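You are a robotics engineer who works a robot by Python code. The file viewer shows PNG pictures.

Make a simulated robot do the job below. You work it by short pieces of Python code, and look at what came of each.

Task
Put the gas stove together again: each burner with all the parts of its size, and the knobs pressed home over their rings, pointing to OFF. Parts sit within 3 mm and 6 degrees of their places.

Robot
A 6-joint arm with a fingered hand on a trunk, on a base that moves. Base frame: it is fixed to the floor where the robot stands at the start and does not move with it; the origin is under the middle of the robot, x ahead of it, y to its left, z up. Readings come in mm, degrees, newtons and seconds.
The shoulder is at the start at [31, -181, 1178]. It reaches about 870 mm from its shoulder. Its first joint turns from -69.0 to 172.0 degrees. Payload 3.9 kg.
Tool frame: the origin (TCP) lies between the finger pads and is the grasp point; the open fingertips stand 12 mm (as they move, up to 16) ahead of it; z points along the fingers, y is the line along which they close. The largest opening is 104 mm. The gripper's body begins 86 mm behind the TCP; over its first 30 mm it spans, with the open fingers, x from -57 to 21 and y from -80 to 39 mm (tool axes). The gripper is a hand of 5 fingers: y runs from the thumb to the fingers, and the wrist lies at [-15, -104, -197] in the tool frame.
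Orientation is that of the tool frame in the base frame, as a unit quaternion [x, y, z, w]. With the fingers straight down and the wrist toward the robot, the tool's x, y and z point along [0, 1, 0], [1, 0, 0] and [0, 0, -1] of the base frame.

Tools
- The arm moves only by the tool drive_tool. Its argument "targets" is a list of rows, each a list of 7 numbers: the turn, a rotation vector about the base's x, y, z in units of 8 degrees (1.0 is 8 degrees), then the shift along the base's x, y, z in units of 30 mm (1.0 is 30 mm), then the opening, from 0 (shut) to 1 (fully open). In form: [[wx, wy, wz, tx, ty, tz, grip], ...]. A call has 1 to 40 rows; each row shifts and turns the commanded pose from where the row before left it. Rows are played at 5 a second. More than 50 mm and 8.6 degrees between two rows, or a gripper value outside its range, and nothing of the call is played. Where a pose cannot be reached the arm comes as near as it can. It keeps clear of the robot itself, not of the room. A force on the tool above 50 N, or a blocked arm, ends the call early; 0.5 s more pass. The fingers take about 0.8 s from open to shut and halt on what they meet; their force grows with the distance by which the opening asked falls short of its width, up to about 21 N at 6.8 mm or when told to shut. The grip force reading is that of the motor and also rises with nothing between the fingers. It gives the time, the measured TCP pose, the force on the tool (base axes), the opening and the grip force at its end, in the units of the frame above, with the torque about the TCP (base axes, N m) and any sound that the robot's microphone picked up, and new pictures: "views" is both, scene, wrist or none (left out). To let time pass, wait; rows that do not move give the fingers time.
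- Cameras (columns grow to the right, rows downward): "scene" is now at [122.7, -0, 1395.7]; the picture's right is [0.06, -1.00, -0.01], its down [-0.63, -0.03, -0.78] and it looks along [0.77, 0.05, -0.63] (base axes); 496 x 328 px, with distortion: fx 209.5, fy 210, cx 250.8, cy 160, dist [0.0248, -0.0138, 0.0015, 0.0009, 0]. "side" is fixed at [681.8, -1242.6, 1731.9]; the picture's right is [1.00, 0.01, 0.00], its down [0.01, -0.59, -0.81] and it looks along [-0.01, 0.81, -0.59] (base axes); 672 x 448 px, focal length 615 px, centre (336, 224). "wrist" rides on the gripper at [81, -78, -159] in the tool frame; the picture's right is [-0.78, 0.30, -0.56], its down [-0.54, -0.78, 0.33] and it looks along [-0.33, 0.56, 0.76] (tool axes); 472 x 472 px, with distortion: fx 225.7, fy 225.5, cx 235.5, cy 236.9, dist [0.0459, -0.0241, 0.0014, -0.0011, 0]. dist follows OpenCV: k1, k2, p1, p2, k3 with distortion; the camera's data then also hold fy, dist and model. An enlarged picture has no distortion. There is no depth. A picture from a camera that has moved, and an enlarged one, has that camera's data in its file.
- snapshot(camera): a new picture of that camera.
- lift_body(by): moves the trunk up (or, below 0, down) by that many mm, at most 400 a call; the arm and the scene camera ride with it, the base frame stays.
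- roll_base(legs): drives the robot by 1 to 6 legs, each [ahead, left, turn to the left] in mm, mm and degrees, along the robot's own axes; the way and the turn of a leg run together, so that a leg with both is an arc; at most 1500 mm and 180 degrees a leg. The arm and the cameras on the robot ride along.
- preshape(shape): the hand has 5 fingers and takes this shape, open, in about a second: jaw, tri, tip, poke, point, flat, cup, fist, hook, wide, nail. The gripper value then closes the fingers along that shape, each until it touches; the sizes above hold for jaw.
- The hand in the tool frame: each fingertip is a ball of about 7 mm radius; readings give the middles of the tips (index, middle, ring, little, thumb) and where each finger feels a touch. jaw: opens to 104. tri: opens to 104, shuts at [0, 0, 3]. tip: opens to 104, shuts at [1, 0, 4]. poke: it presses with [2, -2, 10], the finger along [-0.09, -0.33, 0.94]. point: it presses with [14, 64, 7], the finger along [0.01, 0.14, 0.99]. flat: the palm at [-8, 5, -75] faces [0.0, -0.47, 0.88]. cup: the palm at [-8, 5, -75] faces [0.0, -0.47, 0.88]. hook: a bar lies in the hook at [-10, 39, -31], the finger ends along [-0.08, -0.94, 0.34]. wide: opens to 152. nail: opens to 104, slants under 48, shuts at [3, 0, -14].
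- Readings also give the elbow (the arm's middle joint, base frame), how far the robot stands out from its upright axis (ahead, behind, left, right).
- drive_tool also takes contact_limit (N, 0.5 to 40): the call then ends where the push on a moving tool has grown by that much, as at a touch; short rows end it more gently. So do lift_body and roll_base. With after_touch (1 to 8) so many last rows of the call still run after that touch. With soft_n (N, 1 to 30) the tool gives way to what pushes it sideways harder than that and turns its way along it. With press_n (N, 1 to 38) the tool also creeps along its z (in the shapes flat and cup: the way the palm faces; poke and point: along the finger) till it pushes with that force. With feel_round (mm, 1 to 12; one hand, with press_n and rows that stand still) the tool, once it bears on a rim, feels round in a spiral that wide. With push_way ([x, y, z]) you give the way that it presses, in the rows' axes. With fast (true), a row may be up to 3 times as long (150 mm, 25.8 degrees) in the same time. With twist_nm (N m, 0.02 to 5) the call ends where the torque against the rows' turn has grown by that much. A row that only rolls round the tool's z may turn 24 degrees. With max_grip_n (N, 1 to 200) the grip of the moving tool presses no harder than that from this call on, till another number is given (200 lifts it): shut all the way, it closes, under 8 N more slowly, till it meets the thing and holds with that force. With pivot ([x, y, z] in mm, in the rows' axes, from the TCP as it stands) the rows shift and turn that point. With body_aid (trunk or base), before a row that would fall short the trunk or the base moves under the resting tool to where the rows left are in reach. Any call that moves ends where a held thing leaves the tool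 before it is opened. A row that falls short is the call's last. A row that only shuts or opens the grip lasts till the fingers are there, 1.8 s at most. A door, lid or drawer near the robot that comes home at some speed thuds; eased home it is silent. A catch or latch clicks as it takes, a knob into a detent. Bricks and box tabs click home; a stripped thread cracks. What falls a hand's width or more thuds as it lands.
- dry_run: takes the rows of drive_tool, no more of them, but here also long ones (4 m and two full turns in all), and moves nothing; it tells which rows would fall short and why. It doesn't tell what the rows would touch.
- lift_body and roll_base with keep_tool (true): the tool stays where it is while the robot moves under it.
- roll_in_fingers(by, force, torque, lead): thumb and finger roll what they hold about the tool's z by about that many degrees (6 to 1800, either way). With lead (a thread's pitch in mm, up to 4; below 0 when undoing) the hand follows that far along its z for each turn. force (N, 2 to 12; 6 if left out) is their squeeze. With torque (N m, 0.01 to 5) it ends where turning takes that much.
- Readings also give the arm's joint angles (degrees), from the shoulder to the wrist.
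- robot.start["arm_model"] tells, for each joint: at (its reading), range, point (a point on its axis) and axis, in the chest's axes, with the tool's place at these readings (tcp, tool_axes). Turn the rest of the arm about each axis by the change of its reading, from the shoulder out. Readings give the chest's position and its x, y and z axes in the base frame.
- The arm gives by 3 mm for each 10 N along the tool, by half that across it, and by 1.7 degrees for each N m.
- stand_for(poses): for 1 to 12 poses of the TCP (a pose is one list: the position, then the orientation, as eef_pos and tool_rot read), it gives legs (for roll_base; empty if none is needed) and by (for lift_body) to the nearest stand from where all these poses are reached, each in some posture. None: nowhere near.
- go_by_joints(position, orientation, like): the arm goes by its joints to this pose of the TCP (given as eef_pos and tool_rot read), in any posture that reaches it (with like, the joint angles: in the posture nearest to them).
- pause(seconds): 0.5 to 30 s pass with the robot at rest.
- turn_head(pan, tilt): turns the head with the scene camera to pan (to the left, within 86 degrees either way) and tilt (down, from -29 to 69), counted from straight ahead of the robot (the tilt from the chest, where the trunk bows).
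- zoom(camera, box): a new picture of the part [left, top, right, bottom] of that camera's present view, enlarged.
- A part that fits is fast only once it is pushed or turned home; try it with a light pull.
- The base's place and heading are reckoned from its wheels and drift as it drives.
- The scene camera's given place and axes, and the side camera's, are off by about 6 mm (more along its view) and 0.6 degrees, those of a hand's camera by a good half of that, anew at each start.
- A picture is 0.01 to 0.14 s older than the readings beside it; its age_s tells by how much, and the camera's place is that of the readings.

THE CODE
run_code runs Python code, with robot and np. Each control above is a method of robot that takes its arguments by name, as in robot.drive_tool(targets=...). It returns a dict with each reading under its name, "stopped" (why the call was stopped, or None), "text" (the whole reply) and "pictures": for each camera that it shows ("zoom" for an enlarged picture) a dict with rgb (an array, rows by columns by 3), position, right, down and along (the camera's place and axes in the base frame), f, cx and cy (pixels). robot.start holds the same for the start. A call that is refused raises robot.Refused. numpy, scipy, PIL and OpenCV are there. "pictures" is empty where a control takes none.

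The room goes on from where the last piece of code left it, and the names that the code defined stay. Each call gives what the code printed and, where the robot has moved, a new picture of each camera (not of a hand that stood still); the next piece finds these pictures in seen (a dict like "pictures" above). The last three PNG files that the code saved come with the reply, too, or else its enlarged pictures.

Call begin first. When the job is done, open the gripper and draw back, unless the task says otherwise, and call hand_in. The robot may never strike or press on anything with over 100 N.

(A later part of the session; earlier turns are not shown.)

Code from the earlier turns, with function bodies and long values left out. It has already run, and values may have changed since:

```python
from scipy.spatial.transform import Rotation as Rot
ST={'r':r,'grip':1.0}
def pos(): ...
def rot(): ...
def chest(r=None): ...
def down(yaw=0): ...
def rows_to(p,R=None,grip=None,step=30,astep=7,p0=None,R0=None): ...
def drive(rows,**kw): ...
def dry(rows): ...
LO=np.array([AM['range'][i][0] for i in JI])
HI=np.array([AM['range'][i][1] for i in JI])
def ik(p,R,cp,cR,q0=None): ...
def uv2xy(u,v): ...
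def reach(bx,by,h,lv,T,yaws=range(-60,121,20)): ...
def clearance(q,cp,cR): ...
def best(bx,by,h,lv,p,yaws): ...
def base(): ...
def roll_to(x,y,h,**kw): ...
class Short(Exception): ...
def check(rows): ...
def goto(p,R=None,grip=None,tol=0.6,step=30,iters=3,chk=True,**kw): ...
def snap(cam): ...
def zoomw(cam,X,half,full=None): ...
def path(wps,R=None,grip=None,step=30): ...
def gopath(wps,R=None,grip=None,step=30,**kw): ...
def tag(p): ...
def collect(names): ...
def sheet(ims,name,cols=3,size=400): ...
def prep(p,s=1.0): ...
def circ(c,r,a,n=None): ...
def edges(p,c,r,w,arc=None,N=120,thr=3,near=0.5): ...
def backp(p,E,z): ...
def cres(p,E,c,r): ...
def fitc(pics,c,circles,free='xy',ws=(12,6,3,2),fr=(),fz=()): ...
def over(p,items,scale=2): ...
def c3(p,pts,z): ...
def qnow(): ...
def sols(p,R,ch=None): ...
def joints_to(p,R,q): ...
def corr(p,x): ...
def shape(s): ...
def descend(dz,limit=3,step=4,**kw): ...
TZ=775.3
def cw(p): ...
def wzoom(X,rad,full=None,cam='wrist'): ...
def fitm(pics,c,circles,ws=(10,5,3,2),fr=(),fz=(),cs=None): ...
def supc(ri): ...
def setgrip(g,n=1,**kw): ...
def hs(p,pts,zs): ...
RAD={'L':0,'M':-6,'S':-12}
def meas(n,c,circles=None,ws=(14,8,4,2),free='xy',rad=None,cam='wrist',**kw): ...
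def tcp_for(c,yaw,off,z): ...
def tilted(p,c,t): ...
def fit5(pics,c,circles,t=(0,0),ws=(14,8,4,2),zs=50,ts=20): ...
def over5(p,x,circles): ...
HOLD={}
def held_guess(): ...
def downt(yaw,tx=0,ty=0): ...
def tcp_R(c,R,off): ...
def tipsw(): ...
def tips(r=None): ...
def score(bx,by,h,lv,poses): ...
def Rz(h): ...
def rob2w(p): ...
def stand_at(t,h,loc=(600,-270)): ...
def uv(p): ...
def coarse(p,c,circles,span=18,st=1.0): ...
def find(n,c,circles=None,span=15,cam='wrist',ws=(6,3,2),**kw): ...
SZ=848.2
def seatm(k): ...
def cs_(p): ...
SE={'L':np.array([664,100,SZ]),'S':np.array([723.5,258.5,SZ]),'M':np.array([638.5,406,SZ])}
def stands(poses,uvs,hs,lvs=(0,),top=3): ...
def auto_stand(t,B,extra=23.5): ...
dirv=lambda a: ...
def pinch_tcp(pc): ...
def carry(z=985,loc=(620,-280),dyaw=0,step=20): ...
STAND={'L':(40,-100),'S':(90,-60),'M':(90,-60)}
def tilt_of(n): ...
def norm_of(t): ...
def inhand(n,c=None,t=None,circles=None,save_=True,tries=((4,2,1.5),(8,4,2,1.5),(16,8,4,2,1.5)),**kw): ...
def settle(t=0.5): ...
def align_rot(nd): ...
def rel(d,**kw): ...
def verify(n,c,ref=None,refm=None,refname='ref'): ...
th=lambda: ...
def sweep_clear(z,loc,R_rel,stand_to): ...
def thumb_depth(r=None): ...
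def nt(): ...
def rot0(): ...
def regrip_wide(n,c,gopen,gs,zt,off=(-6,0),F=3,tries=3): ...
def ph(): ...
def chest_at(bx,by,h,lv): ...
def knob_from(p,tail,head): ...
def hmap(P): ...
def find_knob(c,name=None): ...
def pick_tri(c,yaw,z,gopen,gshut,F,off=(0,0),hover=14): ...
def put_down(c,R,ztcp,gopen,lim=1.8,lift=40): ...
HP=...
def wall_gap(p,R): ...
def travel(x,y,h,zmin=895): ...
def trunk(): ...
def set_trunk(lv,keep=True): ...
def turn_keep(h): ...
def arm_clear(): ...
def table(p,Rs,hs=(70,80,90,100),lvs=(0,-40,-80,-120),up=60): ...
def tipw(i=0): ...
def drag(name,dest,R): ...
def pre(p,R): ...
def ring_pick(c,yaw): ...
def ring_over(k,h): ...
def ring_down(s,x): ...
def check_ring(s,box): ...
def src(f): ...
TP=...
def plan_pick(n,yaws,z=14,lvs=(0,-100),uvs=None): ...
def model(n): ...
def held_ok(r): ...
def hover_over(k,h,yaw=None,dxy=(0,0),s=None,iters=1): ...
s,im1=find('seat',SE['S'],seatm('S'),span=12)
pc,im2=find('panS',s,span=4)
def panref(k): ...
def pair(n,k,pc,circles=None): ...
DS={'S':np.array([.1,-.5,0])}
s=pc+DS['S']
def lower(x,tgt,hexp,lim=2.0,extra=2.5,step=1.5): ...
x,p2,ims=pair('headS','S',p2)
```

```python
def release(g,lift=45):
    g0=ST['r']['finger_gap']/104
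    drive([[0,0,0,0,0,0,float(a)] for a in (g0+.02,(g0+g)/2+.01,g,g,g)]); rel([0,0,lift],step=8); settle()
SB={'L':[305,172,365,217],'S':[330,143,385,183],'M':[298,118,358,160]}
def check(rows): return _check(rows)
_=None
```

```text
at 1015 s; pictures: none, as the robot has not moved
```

```python
import linecache,re
def check(rows):
    t=robot.dry_run(targets=rows[:40])['text']
    if not t.startswith('every row is in reach'): raise Short(t)
def side(box): return robot.zoom(camera='side',box=box)['pictures']['zoom']
def look(n,k,pc,h,circles=None):
    C=circles or model(n); P=panref(k)
    z=wzoom(np.r_[pc[:2],SZ+8],68.1+RAD[k]+4)
    p2,_,q2=fitc([z],coarse(z,pc,P,4,.5),P,free='xyz',ws=(4,2,1.5))
    x,off,im=inhand(n,np.r_[p2[:2],p2[2]+h],circles=C,save_=False,zs=10,ts=10)
    print('   pan',p2,q2,' part-pan',(x[:3]-p2).round(2))
    return x,p2,[over(z,[(p2,P)]),im,side(SB[k])]
release(.56,60)
x,p2,ims=look('headS','S',p2,2); sheet(ims,'a.png',3,520)
```

```text
headS in hand: at [723.82 269.12 851.07] tilt [-0.01 -0.23] tool off [-1.36  2.94 76.2 ] (0.23, 351, 351)
   pan [722.49 269.26 848.98] (0.25, 156, 156)  part-pan [ 1.33 -0.14  2.09]
at 1020 s; pictures: scene, wrist, side, a.png
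```

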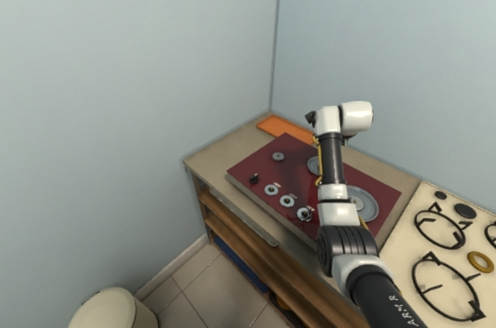

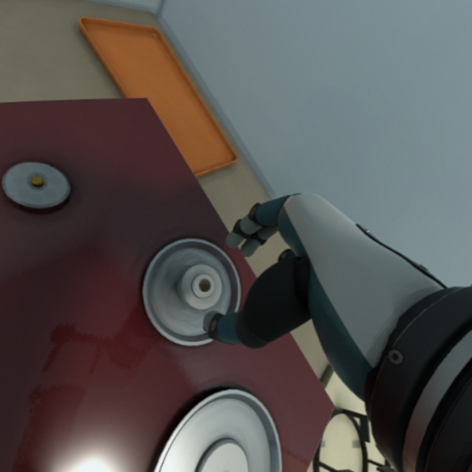

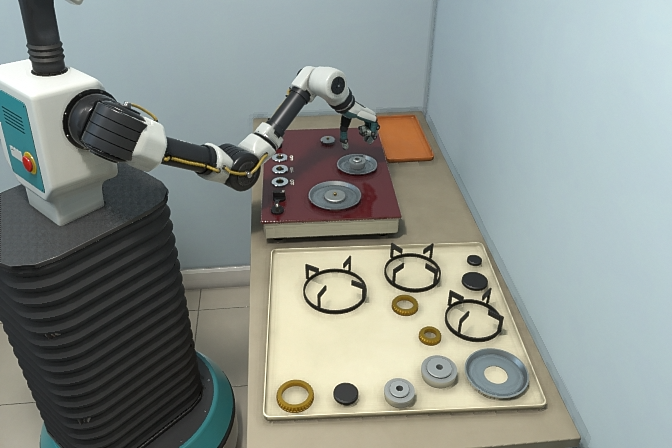

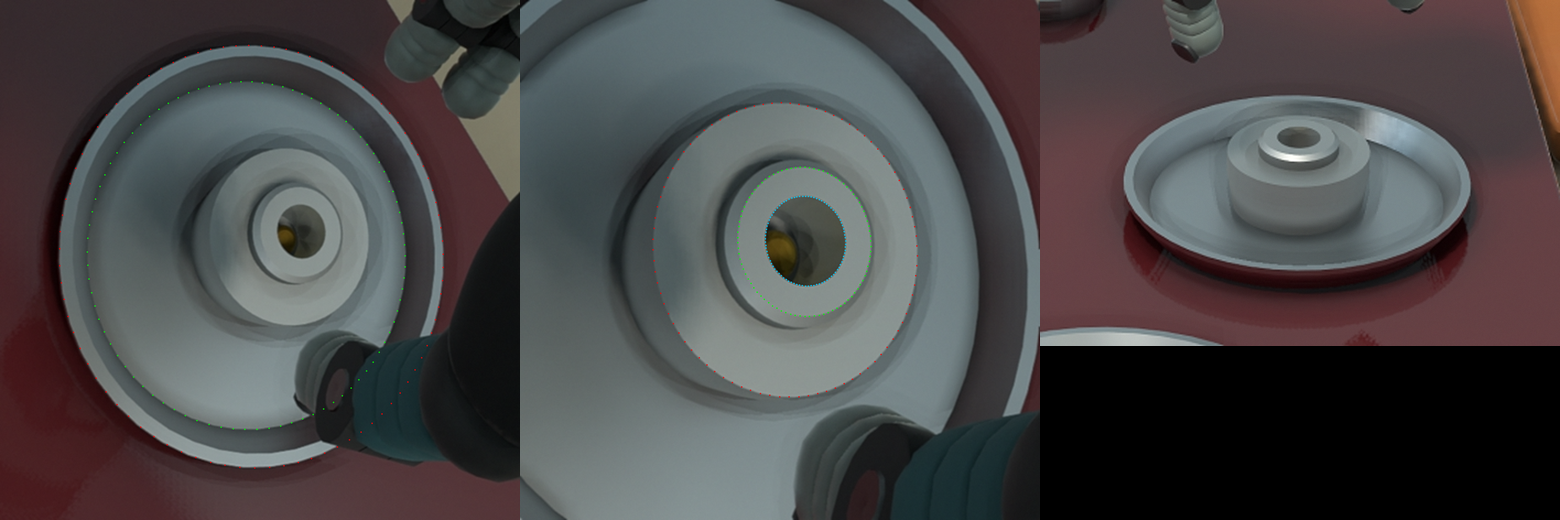

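```python
rel([0,0,40],step=20); carry(z=985)
B=plan_pick('crS',[-20,0,20],lvs=(0,))
B=plan_pick('capS',[0,20,40],lvs=(0,-100))
```

```text
crS (29.7, 20, 135, -200, 12, 0, ([46.0, 8.0, 62.0, 14.0, -67.0, -12.0], 84))
   crS (28.3, 20, 135, -290, 19, 0, ([41.0, 6.0, 70.0, 7.0, -70.0, -3.0], 66))
   crS (26.7, 20, 135, -380, 27, 0, ([39.0, 4.0, 73.0, -0.0, -70.0, 6.0], 59))
   crS (26.5, 0, 135, -200, 12, 0, ([44.0, 4.0, 62.0, -4.0, -66.0, 11.0], 78))
   crS (24.3, 0, 135, -290, 19, 0, ([41.0, 1.0, 68.0, -11.0, -69.0, 20.0], 65))
at 1023 s; pictures: scene, wrist, side
```

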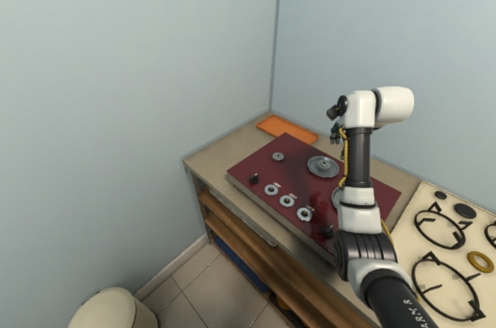

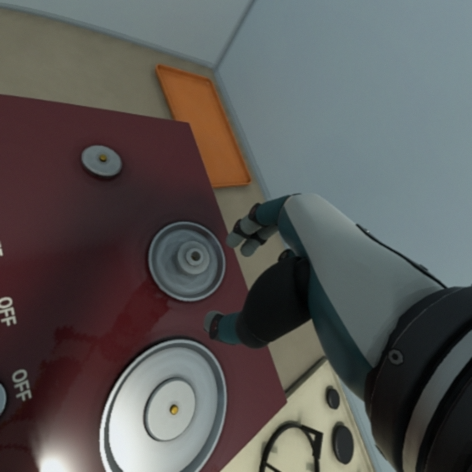

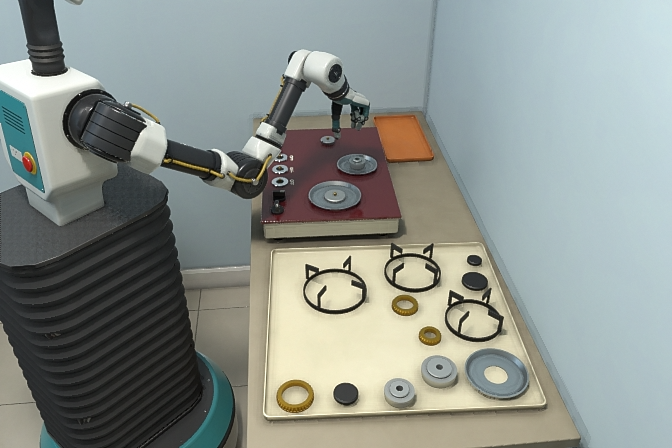

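```python
b=uv2xy(135,-220); travel(b[0],b[1],13)
c=np.r_[TP['crS'],TZ]; setgrip(.58,2)
goto(c+[0,0,110],down(-10),iters=1); settle()
c,im=find('crS',c,span=20); z=wzoom(c+[40,0,20],140); sheet([im,z],'a.png',2,700)
```

```text
base [ 155.6 -197.8   14.9]
crS at [ 870.73 -302.25  775.3 ] moved [ 2.43 17.25] (0.26, 259, 264)
at 1029 s; pictures: scene, wrist, side, a.png
```

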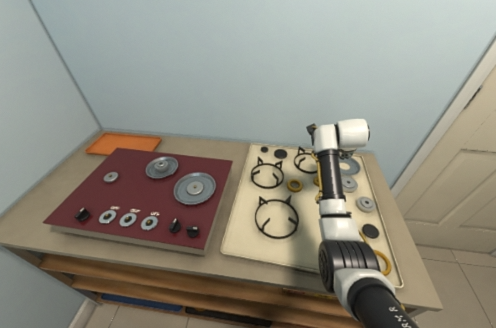

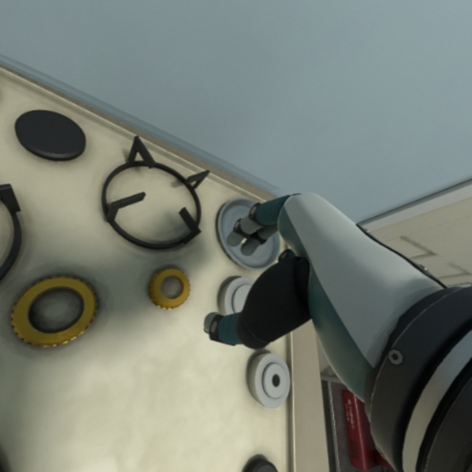

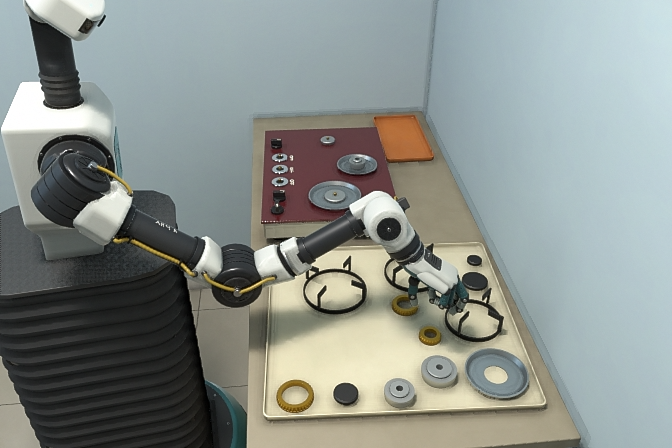

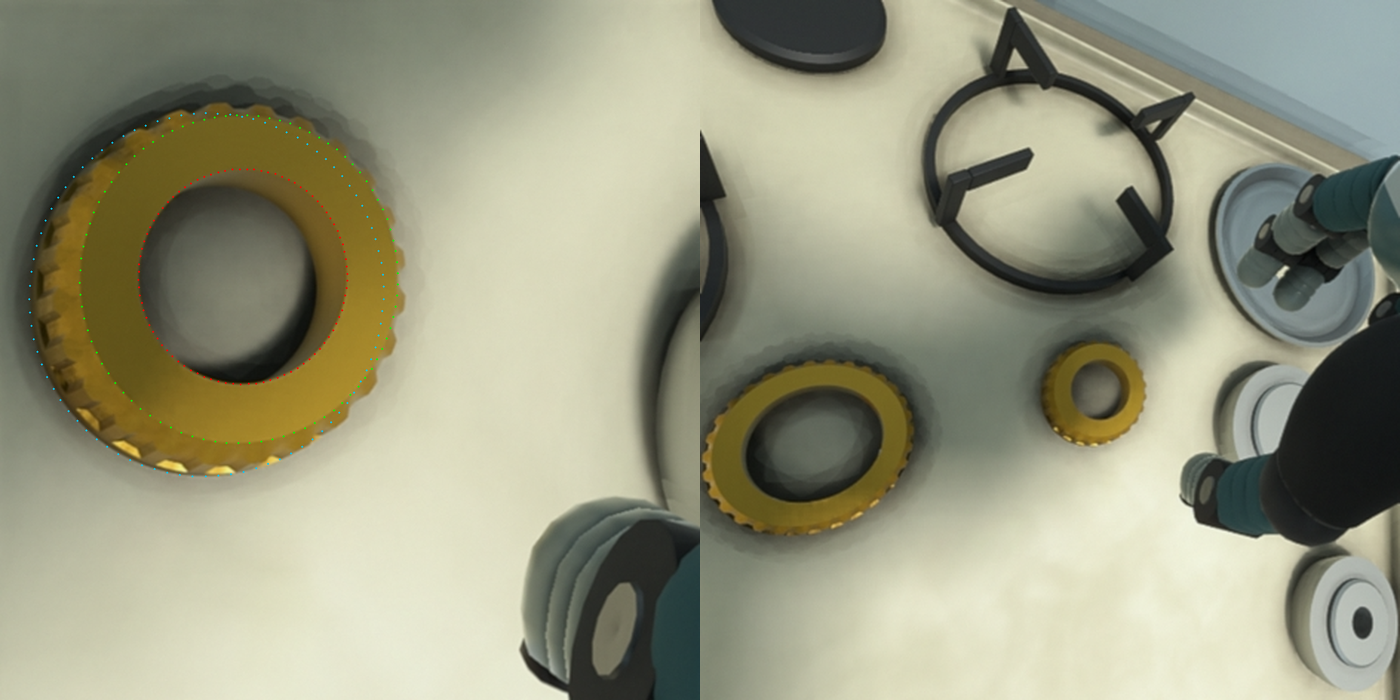

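```python
W=z['rgb'].shape[1]/700
for px in [(243,222),(435,275),(300,75),(445,135)]:
    P=backp(z,np.array([px])*W,TZ+2)[0]; d=P-c; print(P.round(1),'dist',np.hypot(*d[:2]).round(0),'dir',np.degrees(np.arctan2(d[1],d[0])).round(0))
DR=c[:2]-np.array(TP['crS']); print(DR)
for n in ['supS','headL','crM']:
    cc,im=find(n,np.r_[np.array(TP[n])+DR,TZ],circles=supc(58) if n=='supS' else None,span=12)
```

```text
[ 923.4 -214.4  777.3] dist 102.0 dir 59.0
[ 935.2 -305.4  777.3] dist 65.0 dir -3.0
[1011.7 -207.4  777.3] dist 170.0 dir 34.0
[1021.4 -287.7  777.3] dist 151.0 dir 6.0
[ 2.43 17.25]
supS at [ 969.81 -254.02  775.3 ] moved [-1.62  1.22] (0.38, 56, 64) 
headL at [ 877.91 -405.62  775.3 ] moved [ 2.49 -3.87] (0.23, 107, 110) 
crM at [ 824.64 -210.36  775.3 ] moved [ 0.72 -0.11] (0.55, 153, 193)
at 1029 s; pictures: 1588_zoom.png, 1590_zoom.png, 1592_zoom.png
```

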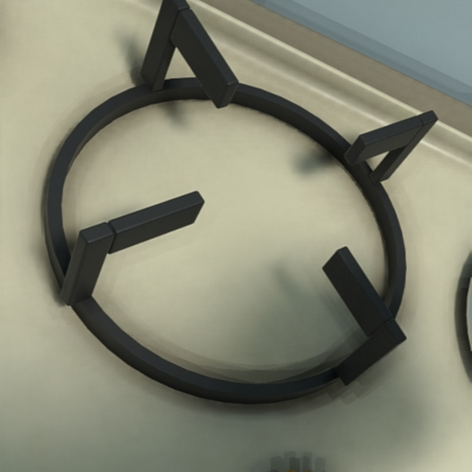

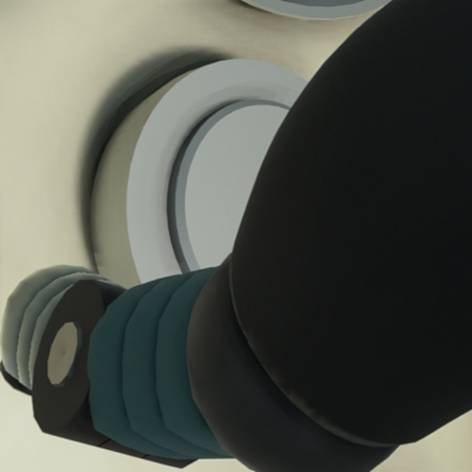

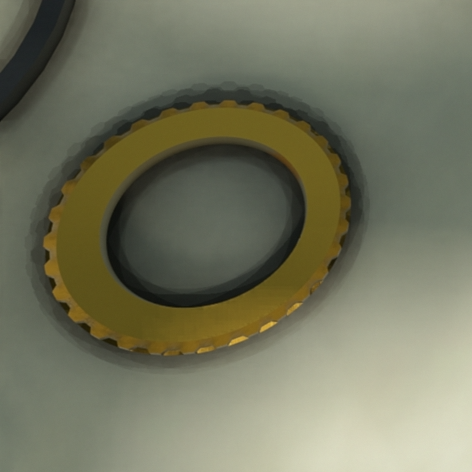

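```python
def grab(n,c,yaw,z,gopen,gshut,F,off=(0,.7),lift=25,circles=None,span=4):
    print('pre',pre(tcp_for(c,yaw,off,z),down(yaw)))
    if abs(ST['grip']-gopen)>.02: setgrip(gopen,2)
    goto(np.r_[c[:2],c[2]+62],down(yaw),iters=1); settle()
    c,im=find(n,c,span=span,circles=circles)
    r=pick_tri(c,yaw,z,gopen,gshut,F,off=off,hover=18)
    if not held_ok(r):
        print('NOT HELD WELL'); sheet([im,wzoom(c+[0,0,8],55)],'a.png',2,600); return False,c
    HOLD['off']=rot().inv().apply(c-pos()); HOLD['n']=rot().inv().apply([0,0,1])
    rel([0,0,lift],step=6); r=settle(1); tips(); print('weight',r['mean force'])
    x,off,im2=inhand(n,zs=3,ts=8,circles=circles); sheet([im,im2],'a.png',2,600); return True,c
ok,c=grab('crS',c,-33,TZ+10.5,.55,.30,8)
```

```text
pre (0.0, 21, 85, array([ 470., -289.,  954.]), 155)
crS at [ 872.6  -302.33  775.3 ] moved [ 1.87 -0.09] (0.47, 224, 251) 
gap 43.0 F 8.1 tips [[8.3, 28.5, 3.7], [-9.3, 30.3, 3.1], [-25.2, -4.1, -65.8], [-36.9, -6.4, -70.9], [0.8, -26.4, 3.3]] 
   touch [[7.1, 25.2, 5.0], [-7.3, 24.9, 3.7], None, None, [1.3, -21.9, 4.3]] z 786.1 f [1.1, -0.7, 3.0]
   mean [0.93, -0.09, 2.78] tips over foot [6.97 7.61 7.59]
gap 42.4 F 8.1 tips [[8.0, 27.9, 4.1], [-8.9, 29.1, 3.3], [-25.2, -4.1, -65.8], [-36.9, -6.4, -70.9], [0.8, -26.4, 3.3]] 
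   touch [[6.3, 23.7, 3.2], [-6.1, 24.0, 4.9], None, None, [1.0, -20.8, 4.1]] z 809.4 f [0.0, -1.1, -1.3]
weight [0.16, 0.08, -0.9]
crS in hand: at [ 871.53 -302.64  797.46] tilt [ 0.28 -1.5 ] tool off [-1.46 -0.55 11.94] (0.24, 252, 252)
at 1042 s; pictures: scene, wrist, side, a.png
```

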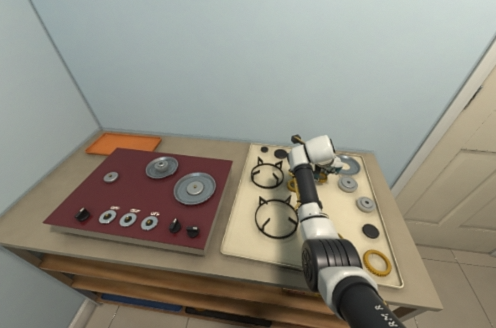

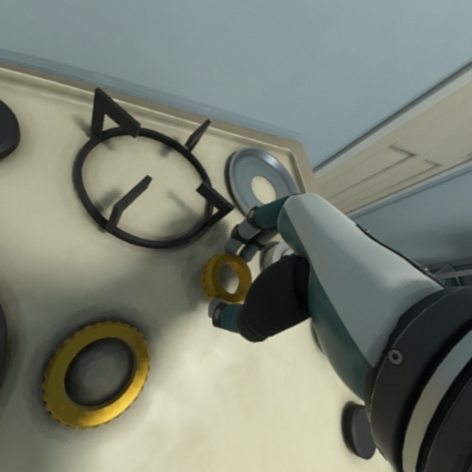

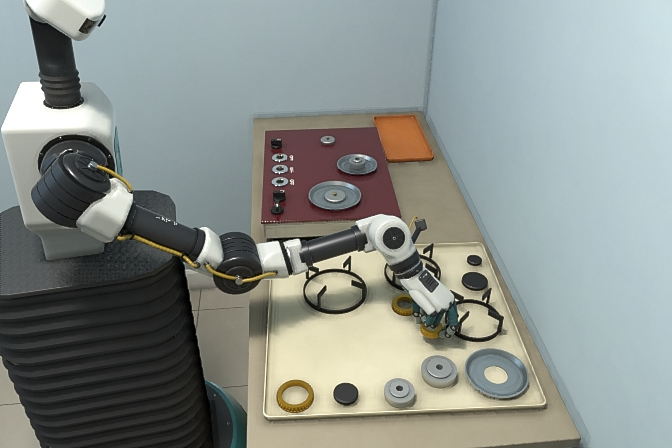

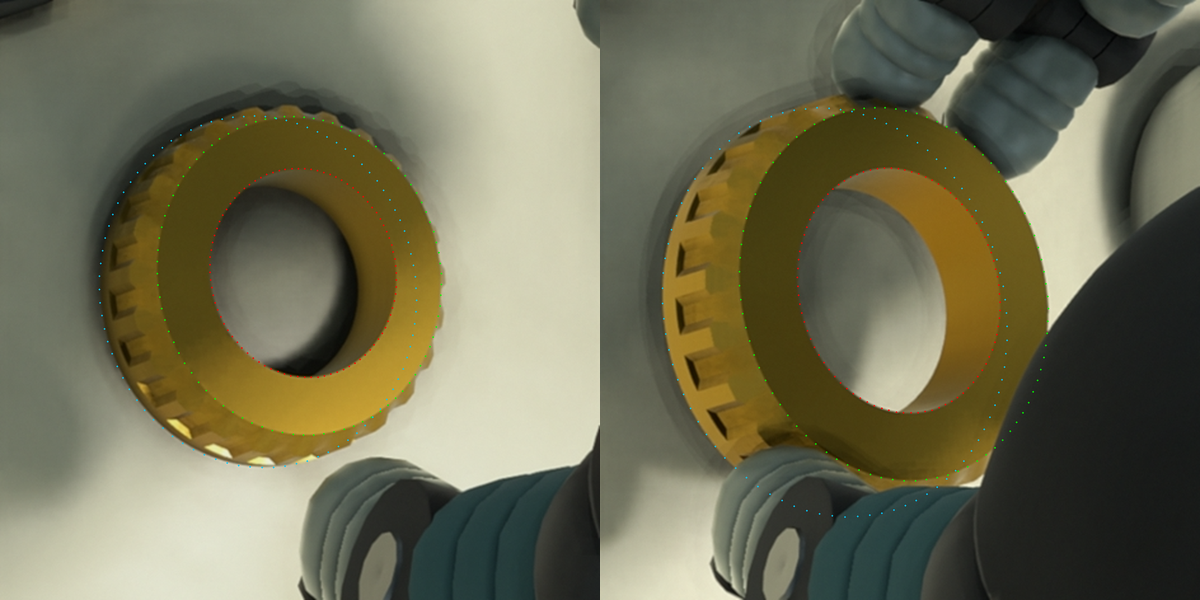

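```python
def to_burner(k,under,hunder,hover=75,span=22,dxy=None):
    p=pos(); rel([0,0,max(0,900-p[2])],step=20); carry(z=985)
    travel(*auto_stand(SE[k],STAND[k]))
    R=hover_over(k,hover+hunder)
    pc,im1=find('pan'+k,SE[k],circles=panref(k),span=span)
    return see_under(k,under,hunder,pc,hover)
def see_under(k,under,hunder,pc,hover=75):
    # stand the hand back so that the part underneath is seen whole
    R=rot(); d=R.apply([-22,12,0])
    hover_over(k,hover+hunder,s=pc,dxy=d[:2])
    P=panref(k); z=wzoom(np.r_[pc[:2],SZ+8],68.1+RAD[k]+6); p2,_,q2=fitc([z],coarse(z,pc,P,5,.5),P,ws=(4,2,1.5))
    C=seatm(k) if under=='seat' else model(under+k)
    u,im=find(under,np.r_[p2[:2],SZ+hunder],circles=C,span=3,ws=(4,2,1.5))
    d=u-p2; d[2]=0; print('pan',p2,q2,under,'- pan',d); tips()
    return p2,d,[over(z,[(p2,P)]),im]
pc,d,ims=to_burner('S','head',2.0); sheet(ims,'a.png',2,600)
```

```text
base [ 76.  -74.1  50. ]
pre (0.0, 26, 74, array([425.,  35., 989.]), 220) (0.0, 26, 66, array([411.,  19., 961.]), 220)
STOPPED: stopped in row 4: the held thing left the tool; the commanded pose is now the measured one
Traceback (most recent call last):
  File "code123", line 16, in <module>
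    pc,d,ims=to_burner('S','head',2.0); sheet(ims,'a.png',2,600)
             ~~~~~~~~~^^^^^^^^^^^^^^^^
  File "code123", line 4, in to_burner
    R=hover_over(k,hover+hunder)
  File "code113", line 9, in hover_over
    print('pre',pre(p,R),pre(p-[0,0,h],R)); goto(p,R,iters=iters,step=20); settle(); return R
                                            ~~~~^^^^^^^^^^^^^^^^^^^^^^^^^
  File "code11", line 12, in goto
    if r['stopped']: raise Short('stopped: '+r['text'])
                     ^^^^^^^^^^^^^^^^^^^^^^^^^^^^^^^^^^
Short: stopped: time_s: 1051.4
eef_pos: [722.8, 255.7, 943.1]
tool_rot: [0.452, 0.892, -0.016, 0.002]
wrist_force: [0.0, -0.5, -0.3]
moment: [0.01, 0.01, -0.02]
finger_gap: 27.1
grasp_force: 8.5
shape: tri
fingertips: [[8.7, 20.0, 3.7], [-8.6, 20.9, 2.7], [-25.6, -7.3, -58.5], [-36.0, -7.5, -63.7], [0.9, -16.4, 2.1]]
joint angles: [55.4, 3.3, 0.0, 74.1, -5.5, -90.1, 9.7]
elbow: [430.5, 32.9, 990.5]
joints allow a turn about the tool's z of: [80.0, -70.0]
trunk travel left (down, up): [-283.0, 174.0]
robot x, y, heading: [75.9, -74.1, 50.0]
stands out: [725.0, 310.0, 284.0, 348.0]
chest position: [74.1, -79.5, 1178.2]
chest axes: [[0.6423, 0.762, -0.083], [-0.7645, 0.6446, 0.0024], [0.0553, 0.062, 0.9965]]
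head pan, tilt: [0.0, 38.1]
stops so far: 2
stopped in row 4: the held thing left the tool; the commanded pose is now the measured one
at 1051 s; pictures: scene, wrist, side
```

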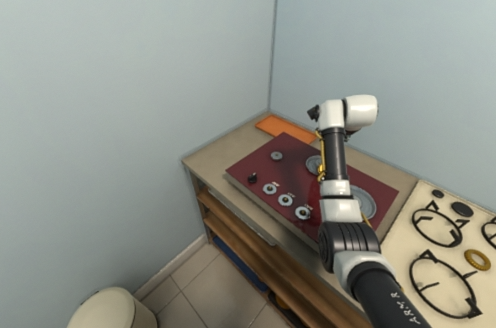

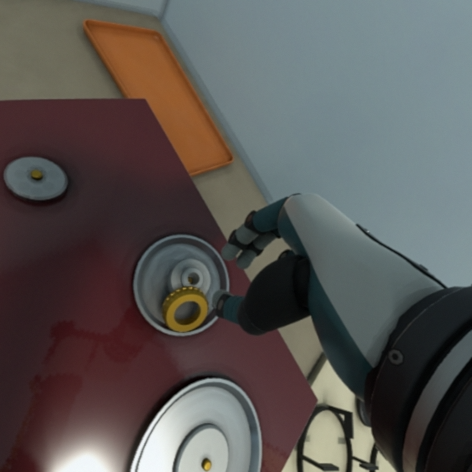

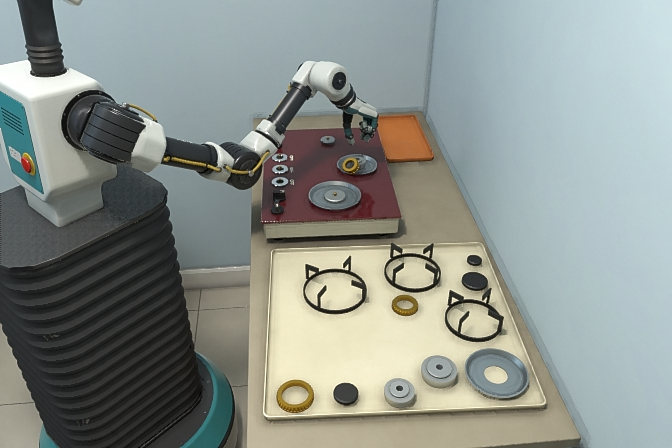

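```python
r=settle(1.5); print(r.get('text')[-200:]); setgrip(.6,2); settle()
z1=wzoom([720,262,860],70); s1=side([330,143,385,183]); sheet([z1,s1],'a.png',2,800)
```

```text
7.0, 310.0, 284.0, 348.0]
chest position: [74.3, -79.1, 1178.2]
chest axes: [[0.6423, 0.7619, -0.0834], [-0.7645, 0.6447, 0.0022], [0.0554, 0.0623, 0.9965]]
head pan, tilt: [0.0, 38.1]
stops so far: 2
at 1055 s; pictures: scene, wrist, side, a.png
```

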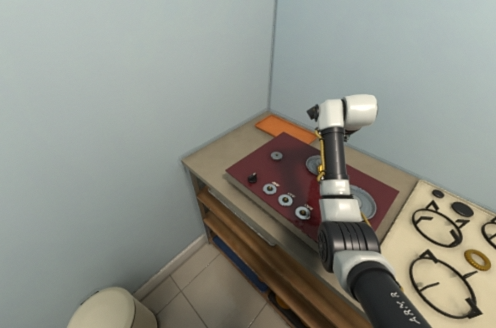

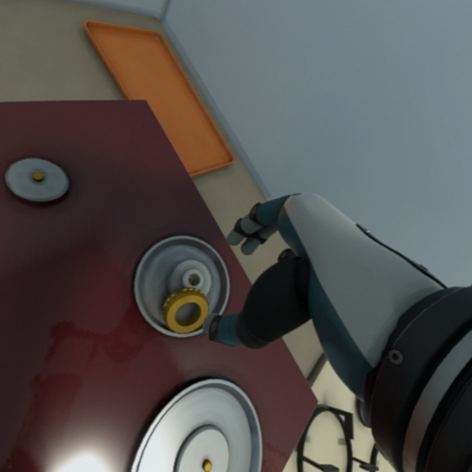

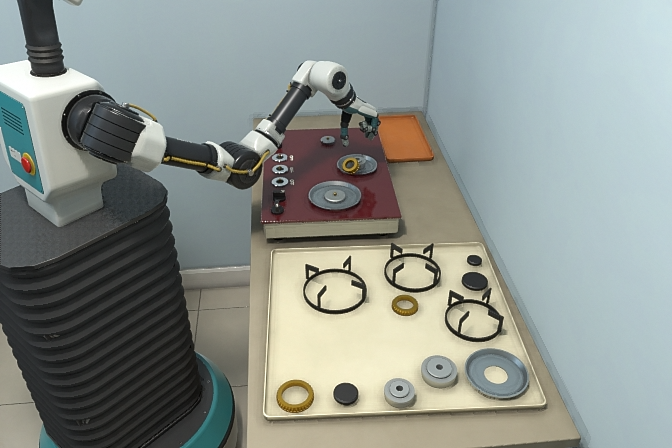

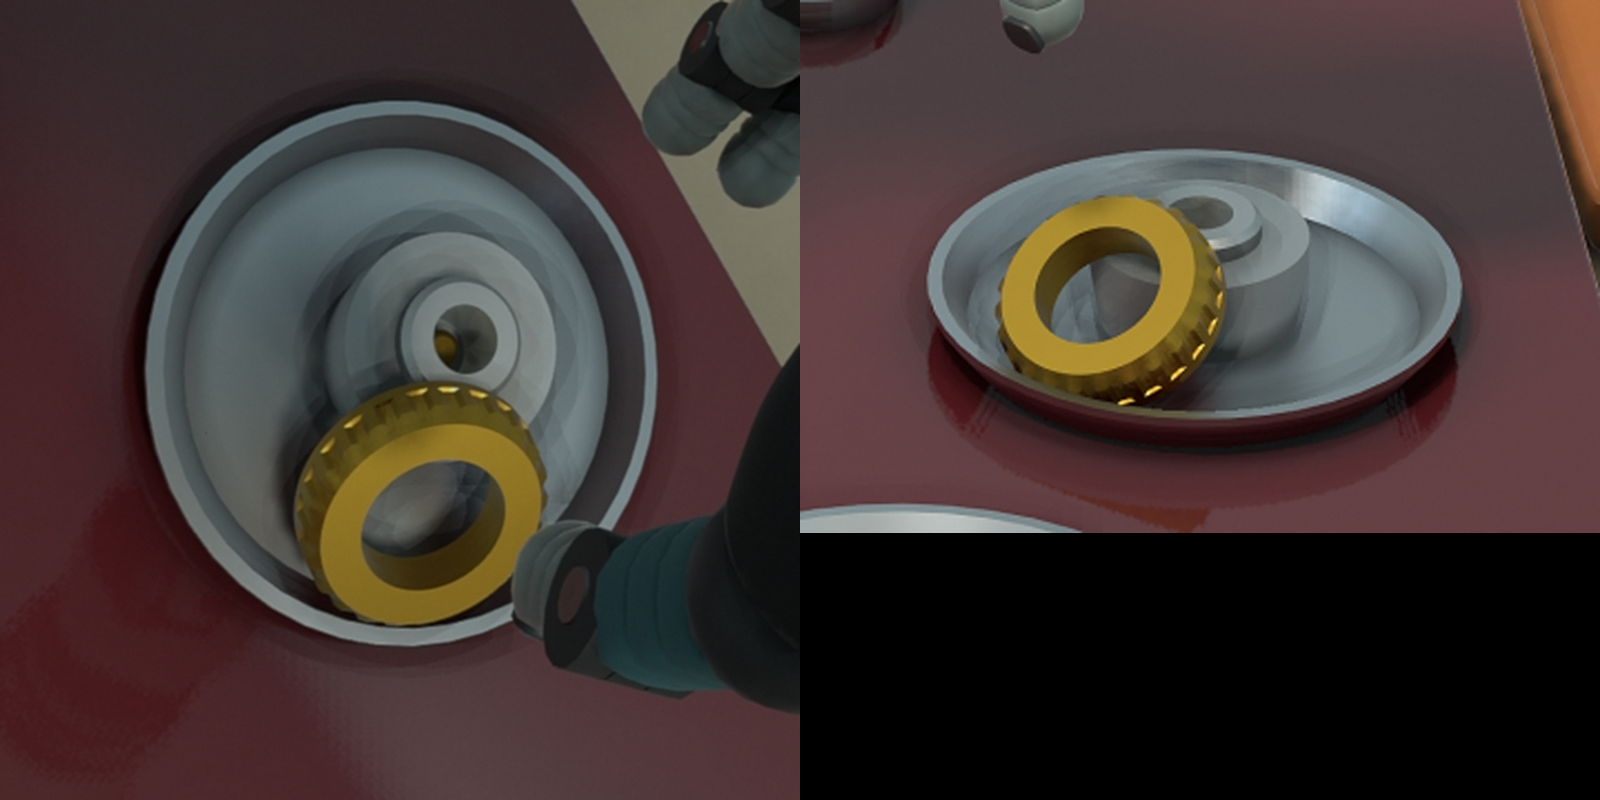

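```python
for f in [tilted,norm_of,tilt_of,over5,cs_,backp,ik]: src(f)
pc,im0=find('panS',[722.5,268,SZ],circles=panref('S'),span=12)
hc,im1=find('headS',np.r_[pc[:2],SZ+2],span=3); print(hc-pc)
```

```text
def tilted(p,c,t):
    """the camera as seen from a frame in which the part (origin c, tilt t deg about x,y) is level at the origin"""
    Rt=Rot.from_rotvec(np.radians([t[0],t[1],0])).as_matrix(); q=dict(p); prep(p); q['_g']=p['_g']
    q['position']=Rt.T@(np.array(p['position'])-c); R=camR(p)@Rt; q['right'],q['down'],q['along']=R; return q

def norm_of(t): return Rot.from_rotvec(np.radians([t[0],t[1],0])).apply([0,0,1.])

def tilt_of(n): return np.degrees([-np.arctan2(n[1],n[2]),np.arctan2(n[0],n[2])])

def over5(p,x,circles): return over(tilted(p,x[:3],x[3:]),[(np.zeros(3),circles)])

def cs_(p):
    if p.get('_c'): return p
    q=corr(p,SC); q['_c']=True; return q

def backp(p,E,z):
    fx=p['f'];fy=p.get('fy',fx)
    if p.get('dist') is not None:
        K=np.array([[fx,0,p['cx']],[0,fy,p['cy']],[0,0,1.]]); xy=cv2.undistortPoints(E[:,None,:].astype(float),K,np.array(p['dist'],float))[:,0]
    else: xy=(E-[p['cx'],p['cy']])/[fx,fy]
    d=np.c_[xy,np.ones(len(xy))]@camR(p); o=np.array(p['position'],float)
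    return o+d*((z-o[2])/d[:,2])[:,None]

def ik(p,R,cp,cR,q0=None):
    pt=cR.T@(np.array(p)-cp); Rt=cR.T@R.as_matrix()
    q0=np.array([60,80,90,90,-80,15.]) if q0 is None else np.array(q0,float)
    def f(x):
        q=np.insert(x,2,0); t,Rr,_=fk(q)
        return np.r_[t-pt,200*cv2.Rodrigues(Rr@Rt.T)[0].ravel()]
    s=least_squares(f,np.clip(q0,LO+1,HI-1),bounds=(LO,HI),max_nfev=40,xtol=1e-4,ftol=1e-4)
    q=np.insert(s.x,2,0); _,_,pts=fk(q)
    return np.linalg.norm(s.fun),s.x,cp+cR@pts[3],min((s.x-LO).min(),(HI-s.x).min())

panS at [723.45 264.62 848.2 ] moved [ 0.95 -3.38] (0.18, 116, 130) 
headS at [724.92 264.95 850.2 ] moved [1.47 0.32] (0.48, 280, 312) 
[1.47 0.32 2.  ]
at 1055 s; pictures: 1629_zoom.png, 1631_zoom.png
```

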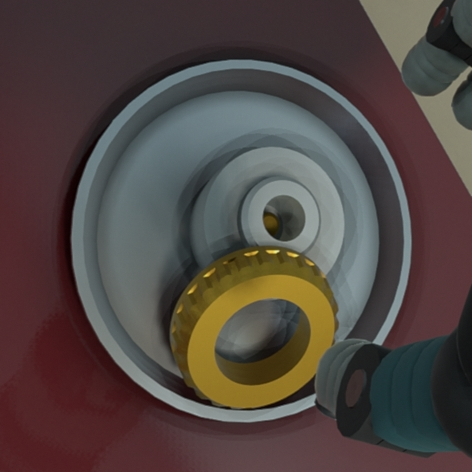

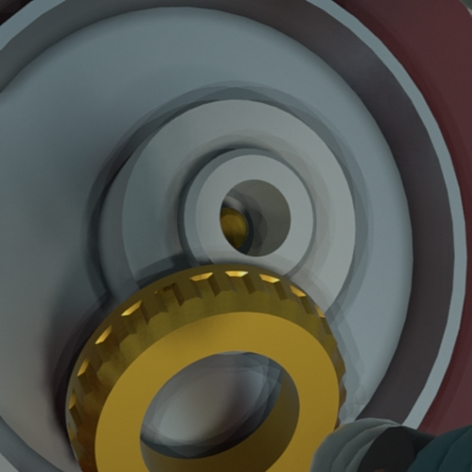

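```python
zz=wzoom(pc+[-22,-18,20],36); C=model('crS')
best=[]
for az in (-155,-140,-125):
    for tl in (28,36):
        d=dirv(az); n=np.r_[d[:2]*np.sin(np.radians(tl)),np.cos(np.radians(tl))]
        c0=np.r_[pc[:2]+d[:2]*27,SZ+2+24*np.sin(np.radians(tl))]
        try:
            x,qq=fit5([zz],c0,C[:2],t=tilt_of(n),ws=(24,14,8,4,2),zs=3,ts=30); best.append((qq[1],x,qq))
        except Exception as e: print(e)
best.sort(key=lambda a:-a[0])
for b_ in best[:3]: print(b_)
x=best[0][1]; n=norm_of(x[3:]); print('tilt',np.degrees(np.arccos(n[2])),'toward',np.degrees(np.arctan2(n[1],n[0])),'rel pan',x[:3]-pc)
s1=cs_(side([335,148,370,178]))
sheet([over5(zz,x,C),over5(s1,x,C)],'a.png',2,700)
```

```text
(229, array([705.83, 242.01, 863.67,  27.  , -20.72]), (0.24, 229, 233))
(227, array([705.67, 242.11, 864.07,  27.18, -20.68]), (0.24, 227, 233))
(58, array([699.25, 254.17, 864.27,  28.47, -26.07]), (0.7, 58, 70))
tilt 34.03663621980736 toward -127.4989340126802 rel pan [-17.63 -22.61  15.47]
at 1055 s; pictures: a.png
```

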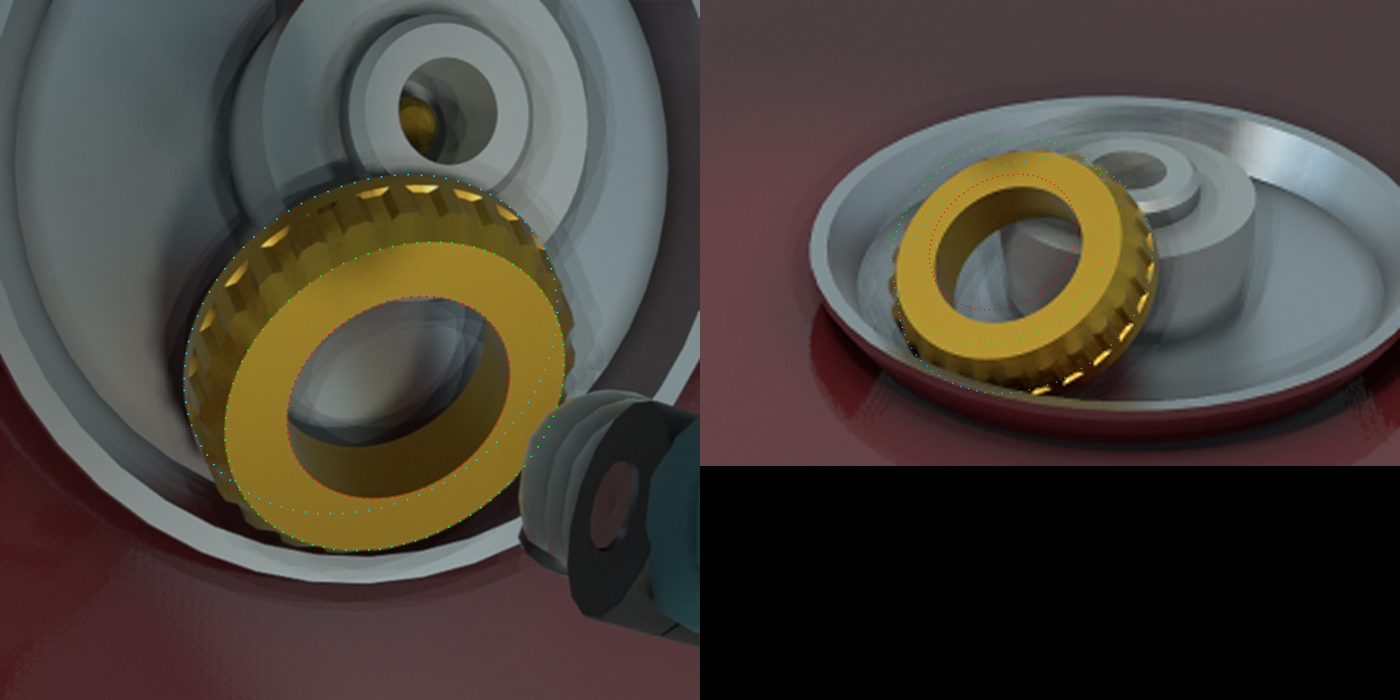

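```python
def R_on(n,f):
    zt=-np.array(n,float); y=np.array(f,float); y=y-zt*(y@zt); y/=np.linalg.norm(y); return Rot.from_matrix(np.c_[np.cross(y,zt),y,zt])
XC=x.copy(); nC=norm_of(XC[3:]); upS=np.array([0,0,1.])-nC*nC[2]; upS/=np.linalg.norm(upS); aC=np.cross(upS,nC); print(upS,aC)
for sg in (1,-1):
    f=sg*aC*np.cos(np.radians(7))+upS*np.sin(np.radians(7)); R=R_on(nC,f); p=XC[:3]+nC*8.5+upS*1.5
    print(sg,np.degrees(np.arctan2(f[1],f[0])),pre(p,R),pre(p+nC*50,R), (p+R.apply(HP))[:,2].min()-SZ)
    cp,cR=chest(); print(ik(p,R,cp,cR,qnow())[1].round())
    stands([(p,R),(p+nC*50,R)],[(u,v) for u in (0,70,130) for v in (-200,-80,40,120)],range(20,80,8),lvs=(0,-100))
```

```text
[0.5  0.66 0.56] [ 0.79 -0.61 -0.  ]
1 -31.689134878613867 (0.0, 17, 59, array([329.,   6., 906.]), 265) (0.0, 16, 83, array([322.,   6., 903.]), 284) 12.752043750314328
[ 35.  -6.  81. -43. -74.  92.]
   (32.6, 0, 120, 44, 0, [([26.0, 16.0, 92.0, -17.0, -73.0, 85.0], 54), ([25.0, 19.0, 102.0, -13.0, -82.0, 83.0], 80)])
   (30.8, 0, 120, 52, 0, [([16.0, 30.0, 99.0, -9.0, -77.0, 97.0], 59), ([13.0, 38.0, 109.0, -2.0, -84.0, 100.0], 92)])
   (30.6, 0, 40, 52, 0, [([28.0, 16.0, 89.0, -21.0, -76.0, 91.0], 56), ([26.0, 19.0, 99.0, -18.0, -84.0, 89.0], 81)])
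-1 136.69126685325344 (0.0, 30, 56, array([469., -84., 955.]), 291) (0.0, 27, 78, array([ 475., -112.,  953.]), 310) 15.06717426894761
[ 43.  23.  79.  62. -85. -93.]
   (36.2, 130, -200, 68, 0, [([30.0, 33.0, 93.0, 60.0, -73.0, -75.0], 66), ([26.0, 39.0, 104.0, 63.0, -74.0, -66.0], 76)])
   (35.0, 70, -200, 68, 0, [([39.0, 35.0, 77.0, 64.0, -73.0, -85.0], 82), ([34.0, 40.0, 90.0, 67.0, -75.0, -76.0], 99)])
   (32.2, 70, -200, 60, 0, [([49.0, 21.0, 68.0, 55.0, -78.0, -92.0], 86), ([45.0, 24.0, 82.0, 57.0, -83.0, -83.0], 92)])
at 1055 s; pictures: none, as the robot has not moved
```

```python
print(LO,HI)
for yaw in (-32,137): print(yaw,pre(np.r_[hc[:2],SZ+28],down(yaw)))
f=aC*np.cos(np.radians(7))+upS*np.sin(np.radians(7)); R=R_on(nC,f); p=XC[:3]+nC*8.5+upS*1.5
setgrip(.55,2)
gopath([(np.array([715,255,960.]),down(-32)),(p+nC*70,R),(p+nC*42,R)],iters=2,step=20); settle()
zz=wzoom(XC[:3]+nC*6,36); x,qq=fit5([zz],XC[:3],C,t=XC[3:],ws=(10,6,3,1.5),zs=1,ts=5); print(x,qq,x-XC)
sheet([over5(zz,x,C),side([320,130,385,183])],'a.png',2,700)
```

```text
[ -66.  -23.    2. -164. -115. -172.] [170. 147. 144. 164. 115. 172.]
-32 (0.0, 18, 144, array([ 412.,   91., 1055.]), 238)
137 (31.3, 16, 165, array([ 498.,   33., 1124.]), 186)
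[706.02 242.77 864.93  26.49 -20.48] (0.26, 267, 267) [ 0.19  0.76  1.26 -0.51  0.24]
at 1061 s; pictures: scene, wrist, side, a.png
```

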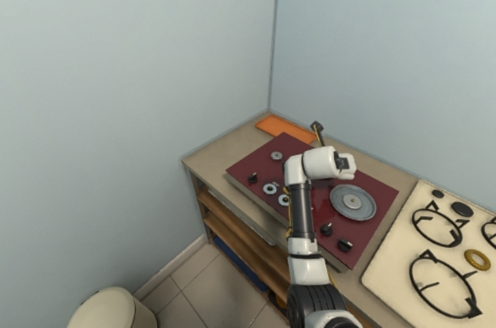

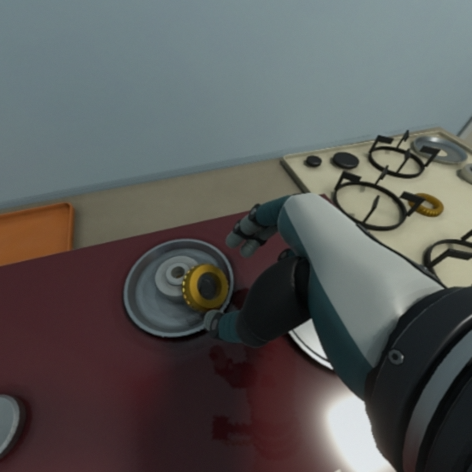

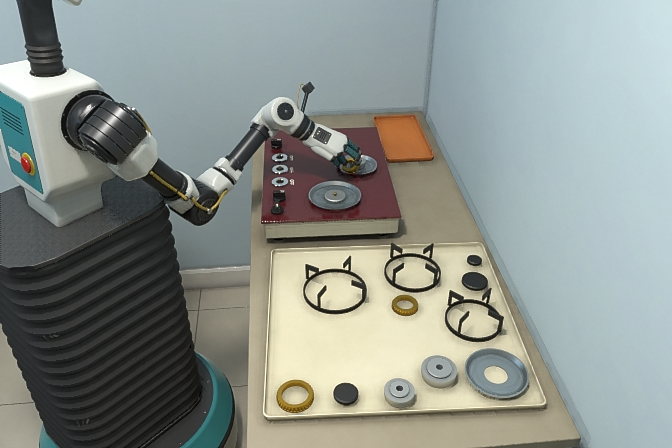

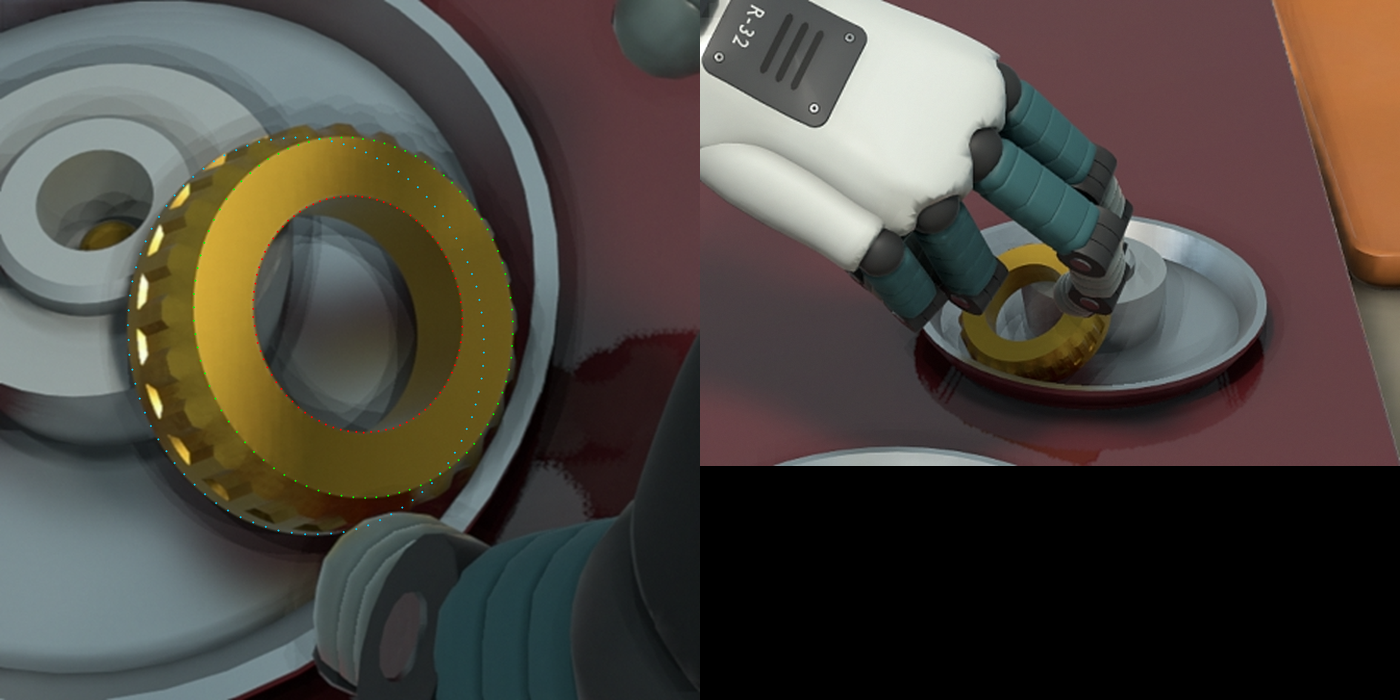

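```python
XC=x.copy(); p=XC[:3]+nC*8.0+upS*2.0-nC*0.6
goto(p+nC*16,R,iters=2)
r=rel(p-pos(),step=2,contact_limit=2); print(r['stopped'],R.inv().apply(p-pos())); settle(); tips()
print('tips in crown frame',[(round((t-XC[:3])@nC,1),round((t-XC[:3])@upS,1),round((t-XC[:3])@aC,1)) for t in tipsw()[[0,1,4]]])
sheet([wzoom(XC[:3]+nC*6,45),side([330,140,375,180])],'a.png',2,700)
```

```text
None [ 1.62 -0.3   0.6 ]
gap 57.4 F 0.1 tips [[7.5, 36.2, 4.1], [-8.6, 34.7, 4.5], [-25.8, -6.9, -54.6], [-36.7, -8.9, -62.7], [-0.3, -36.4, 2.5]] 
   touch None z 871.9 f [0.1, 0.0, 0.1]
tips in crown frame [(4.2, 12.4, 35.5), (3.8, -3.7, 36.0), (5.3, -4.2, -35.6)]
at 1066 s; pictures: scene, wrist, side, a.png
```

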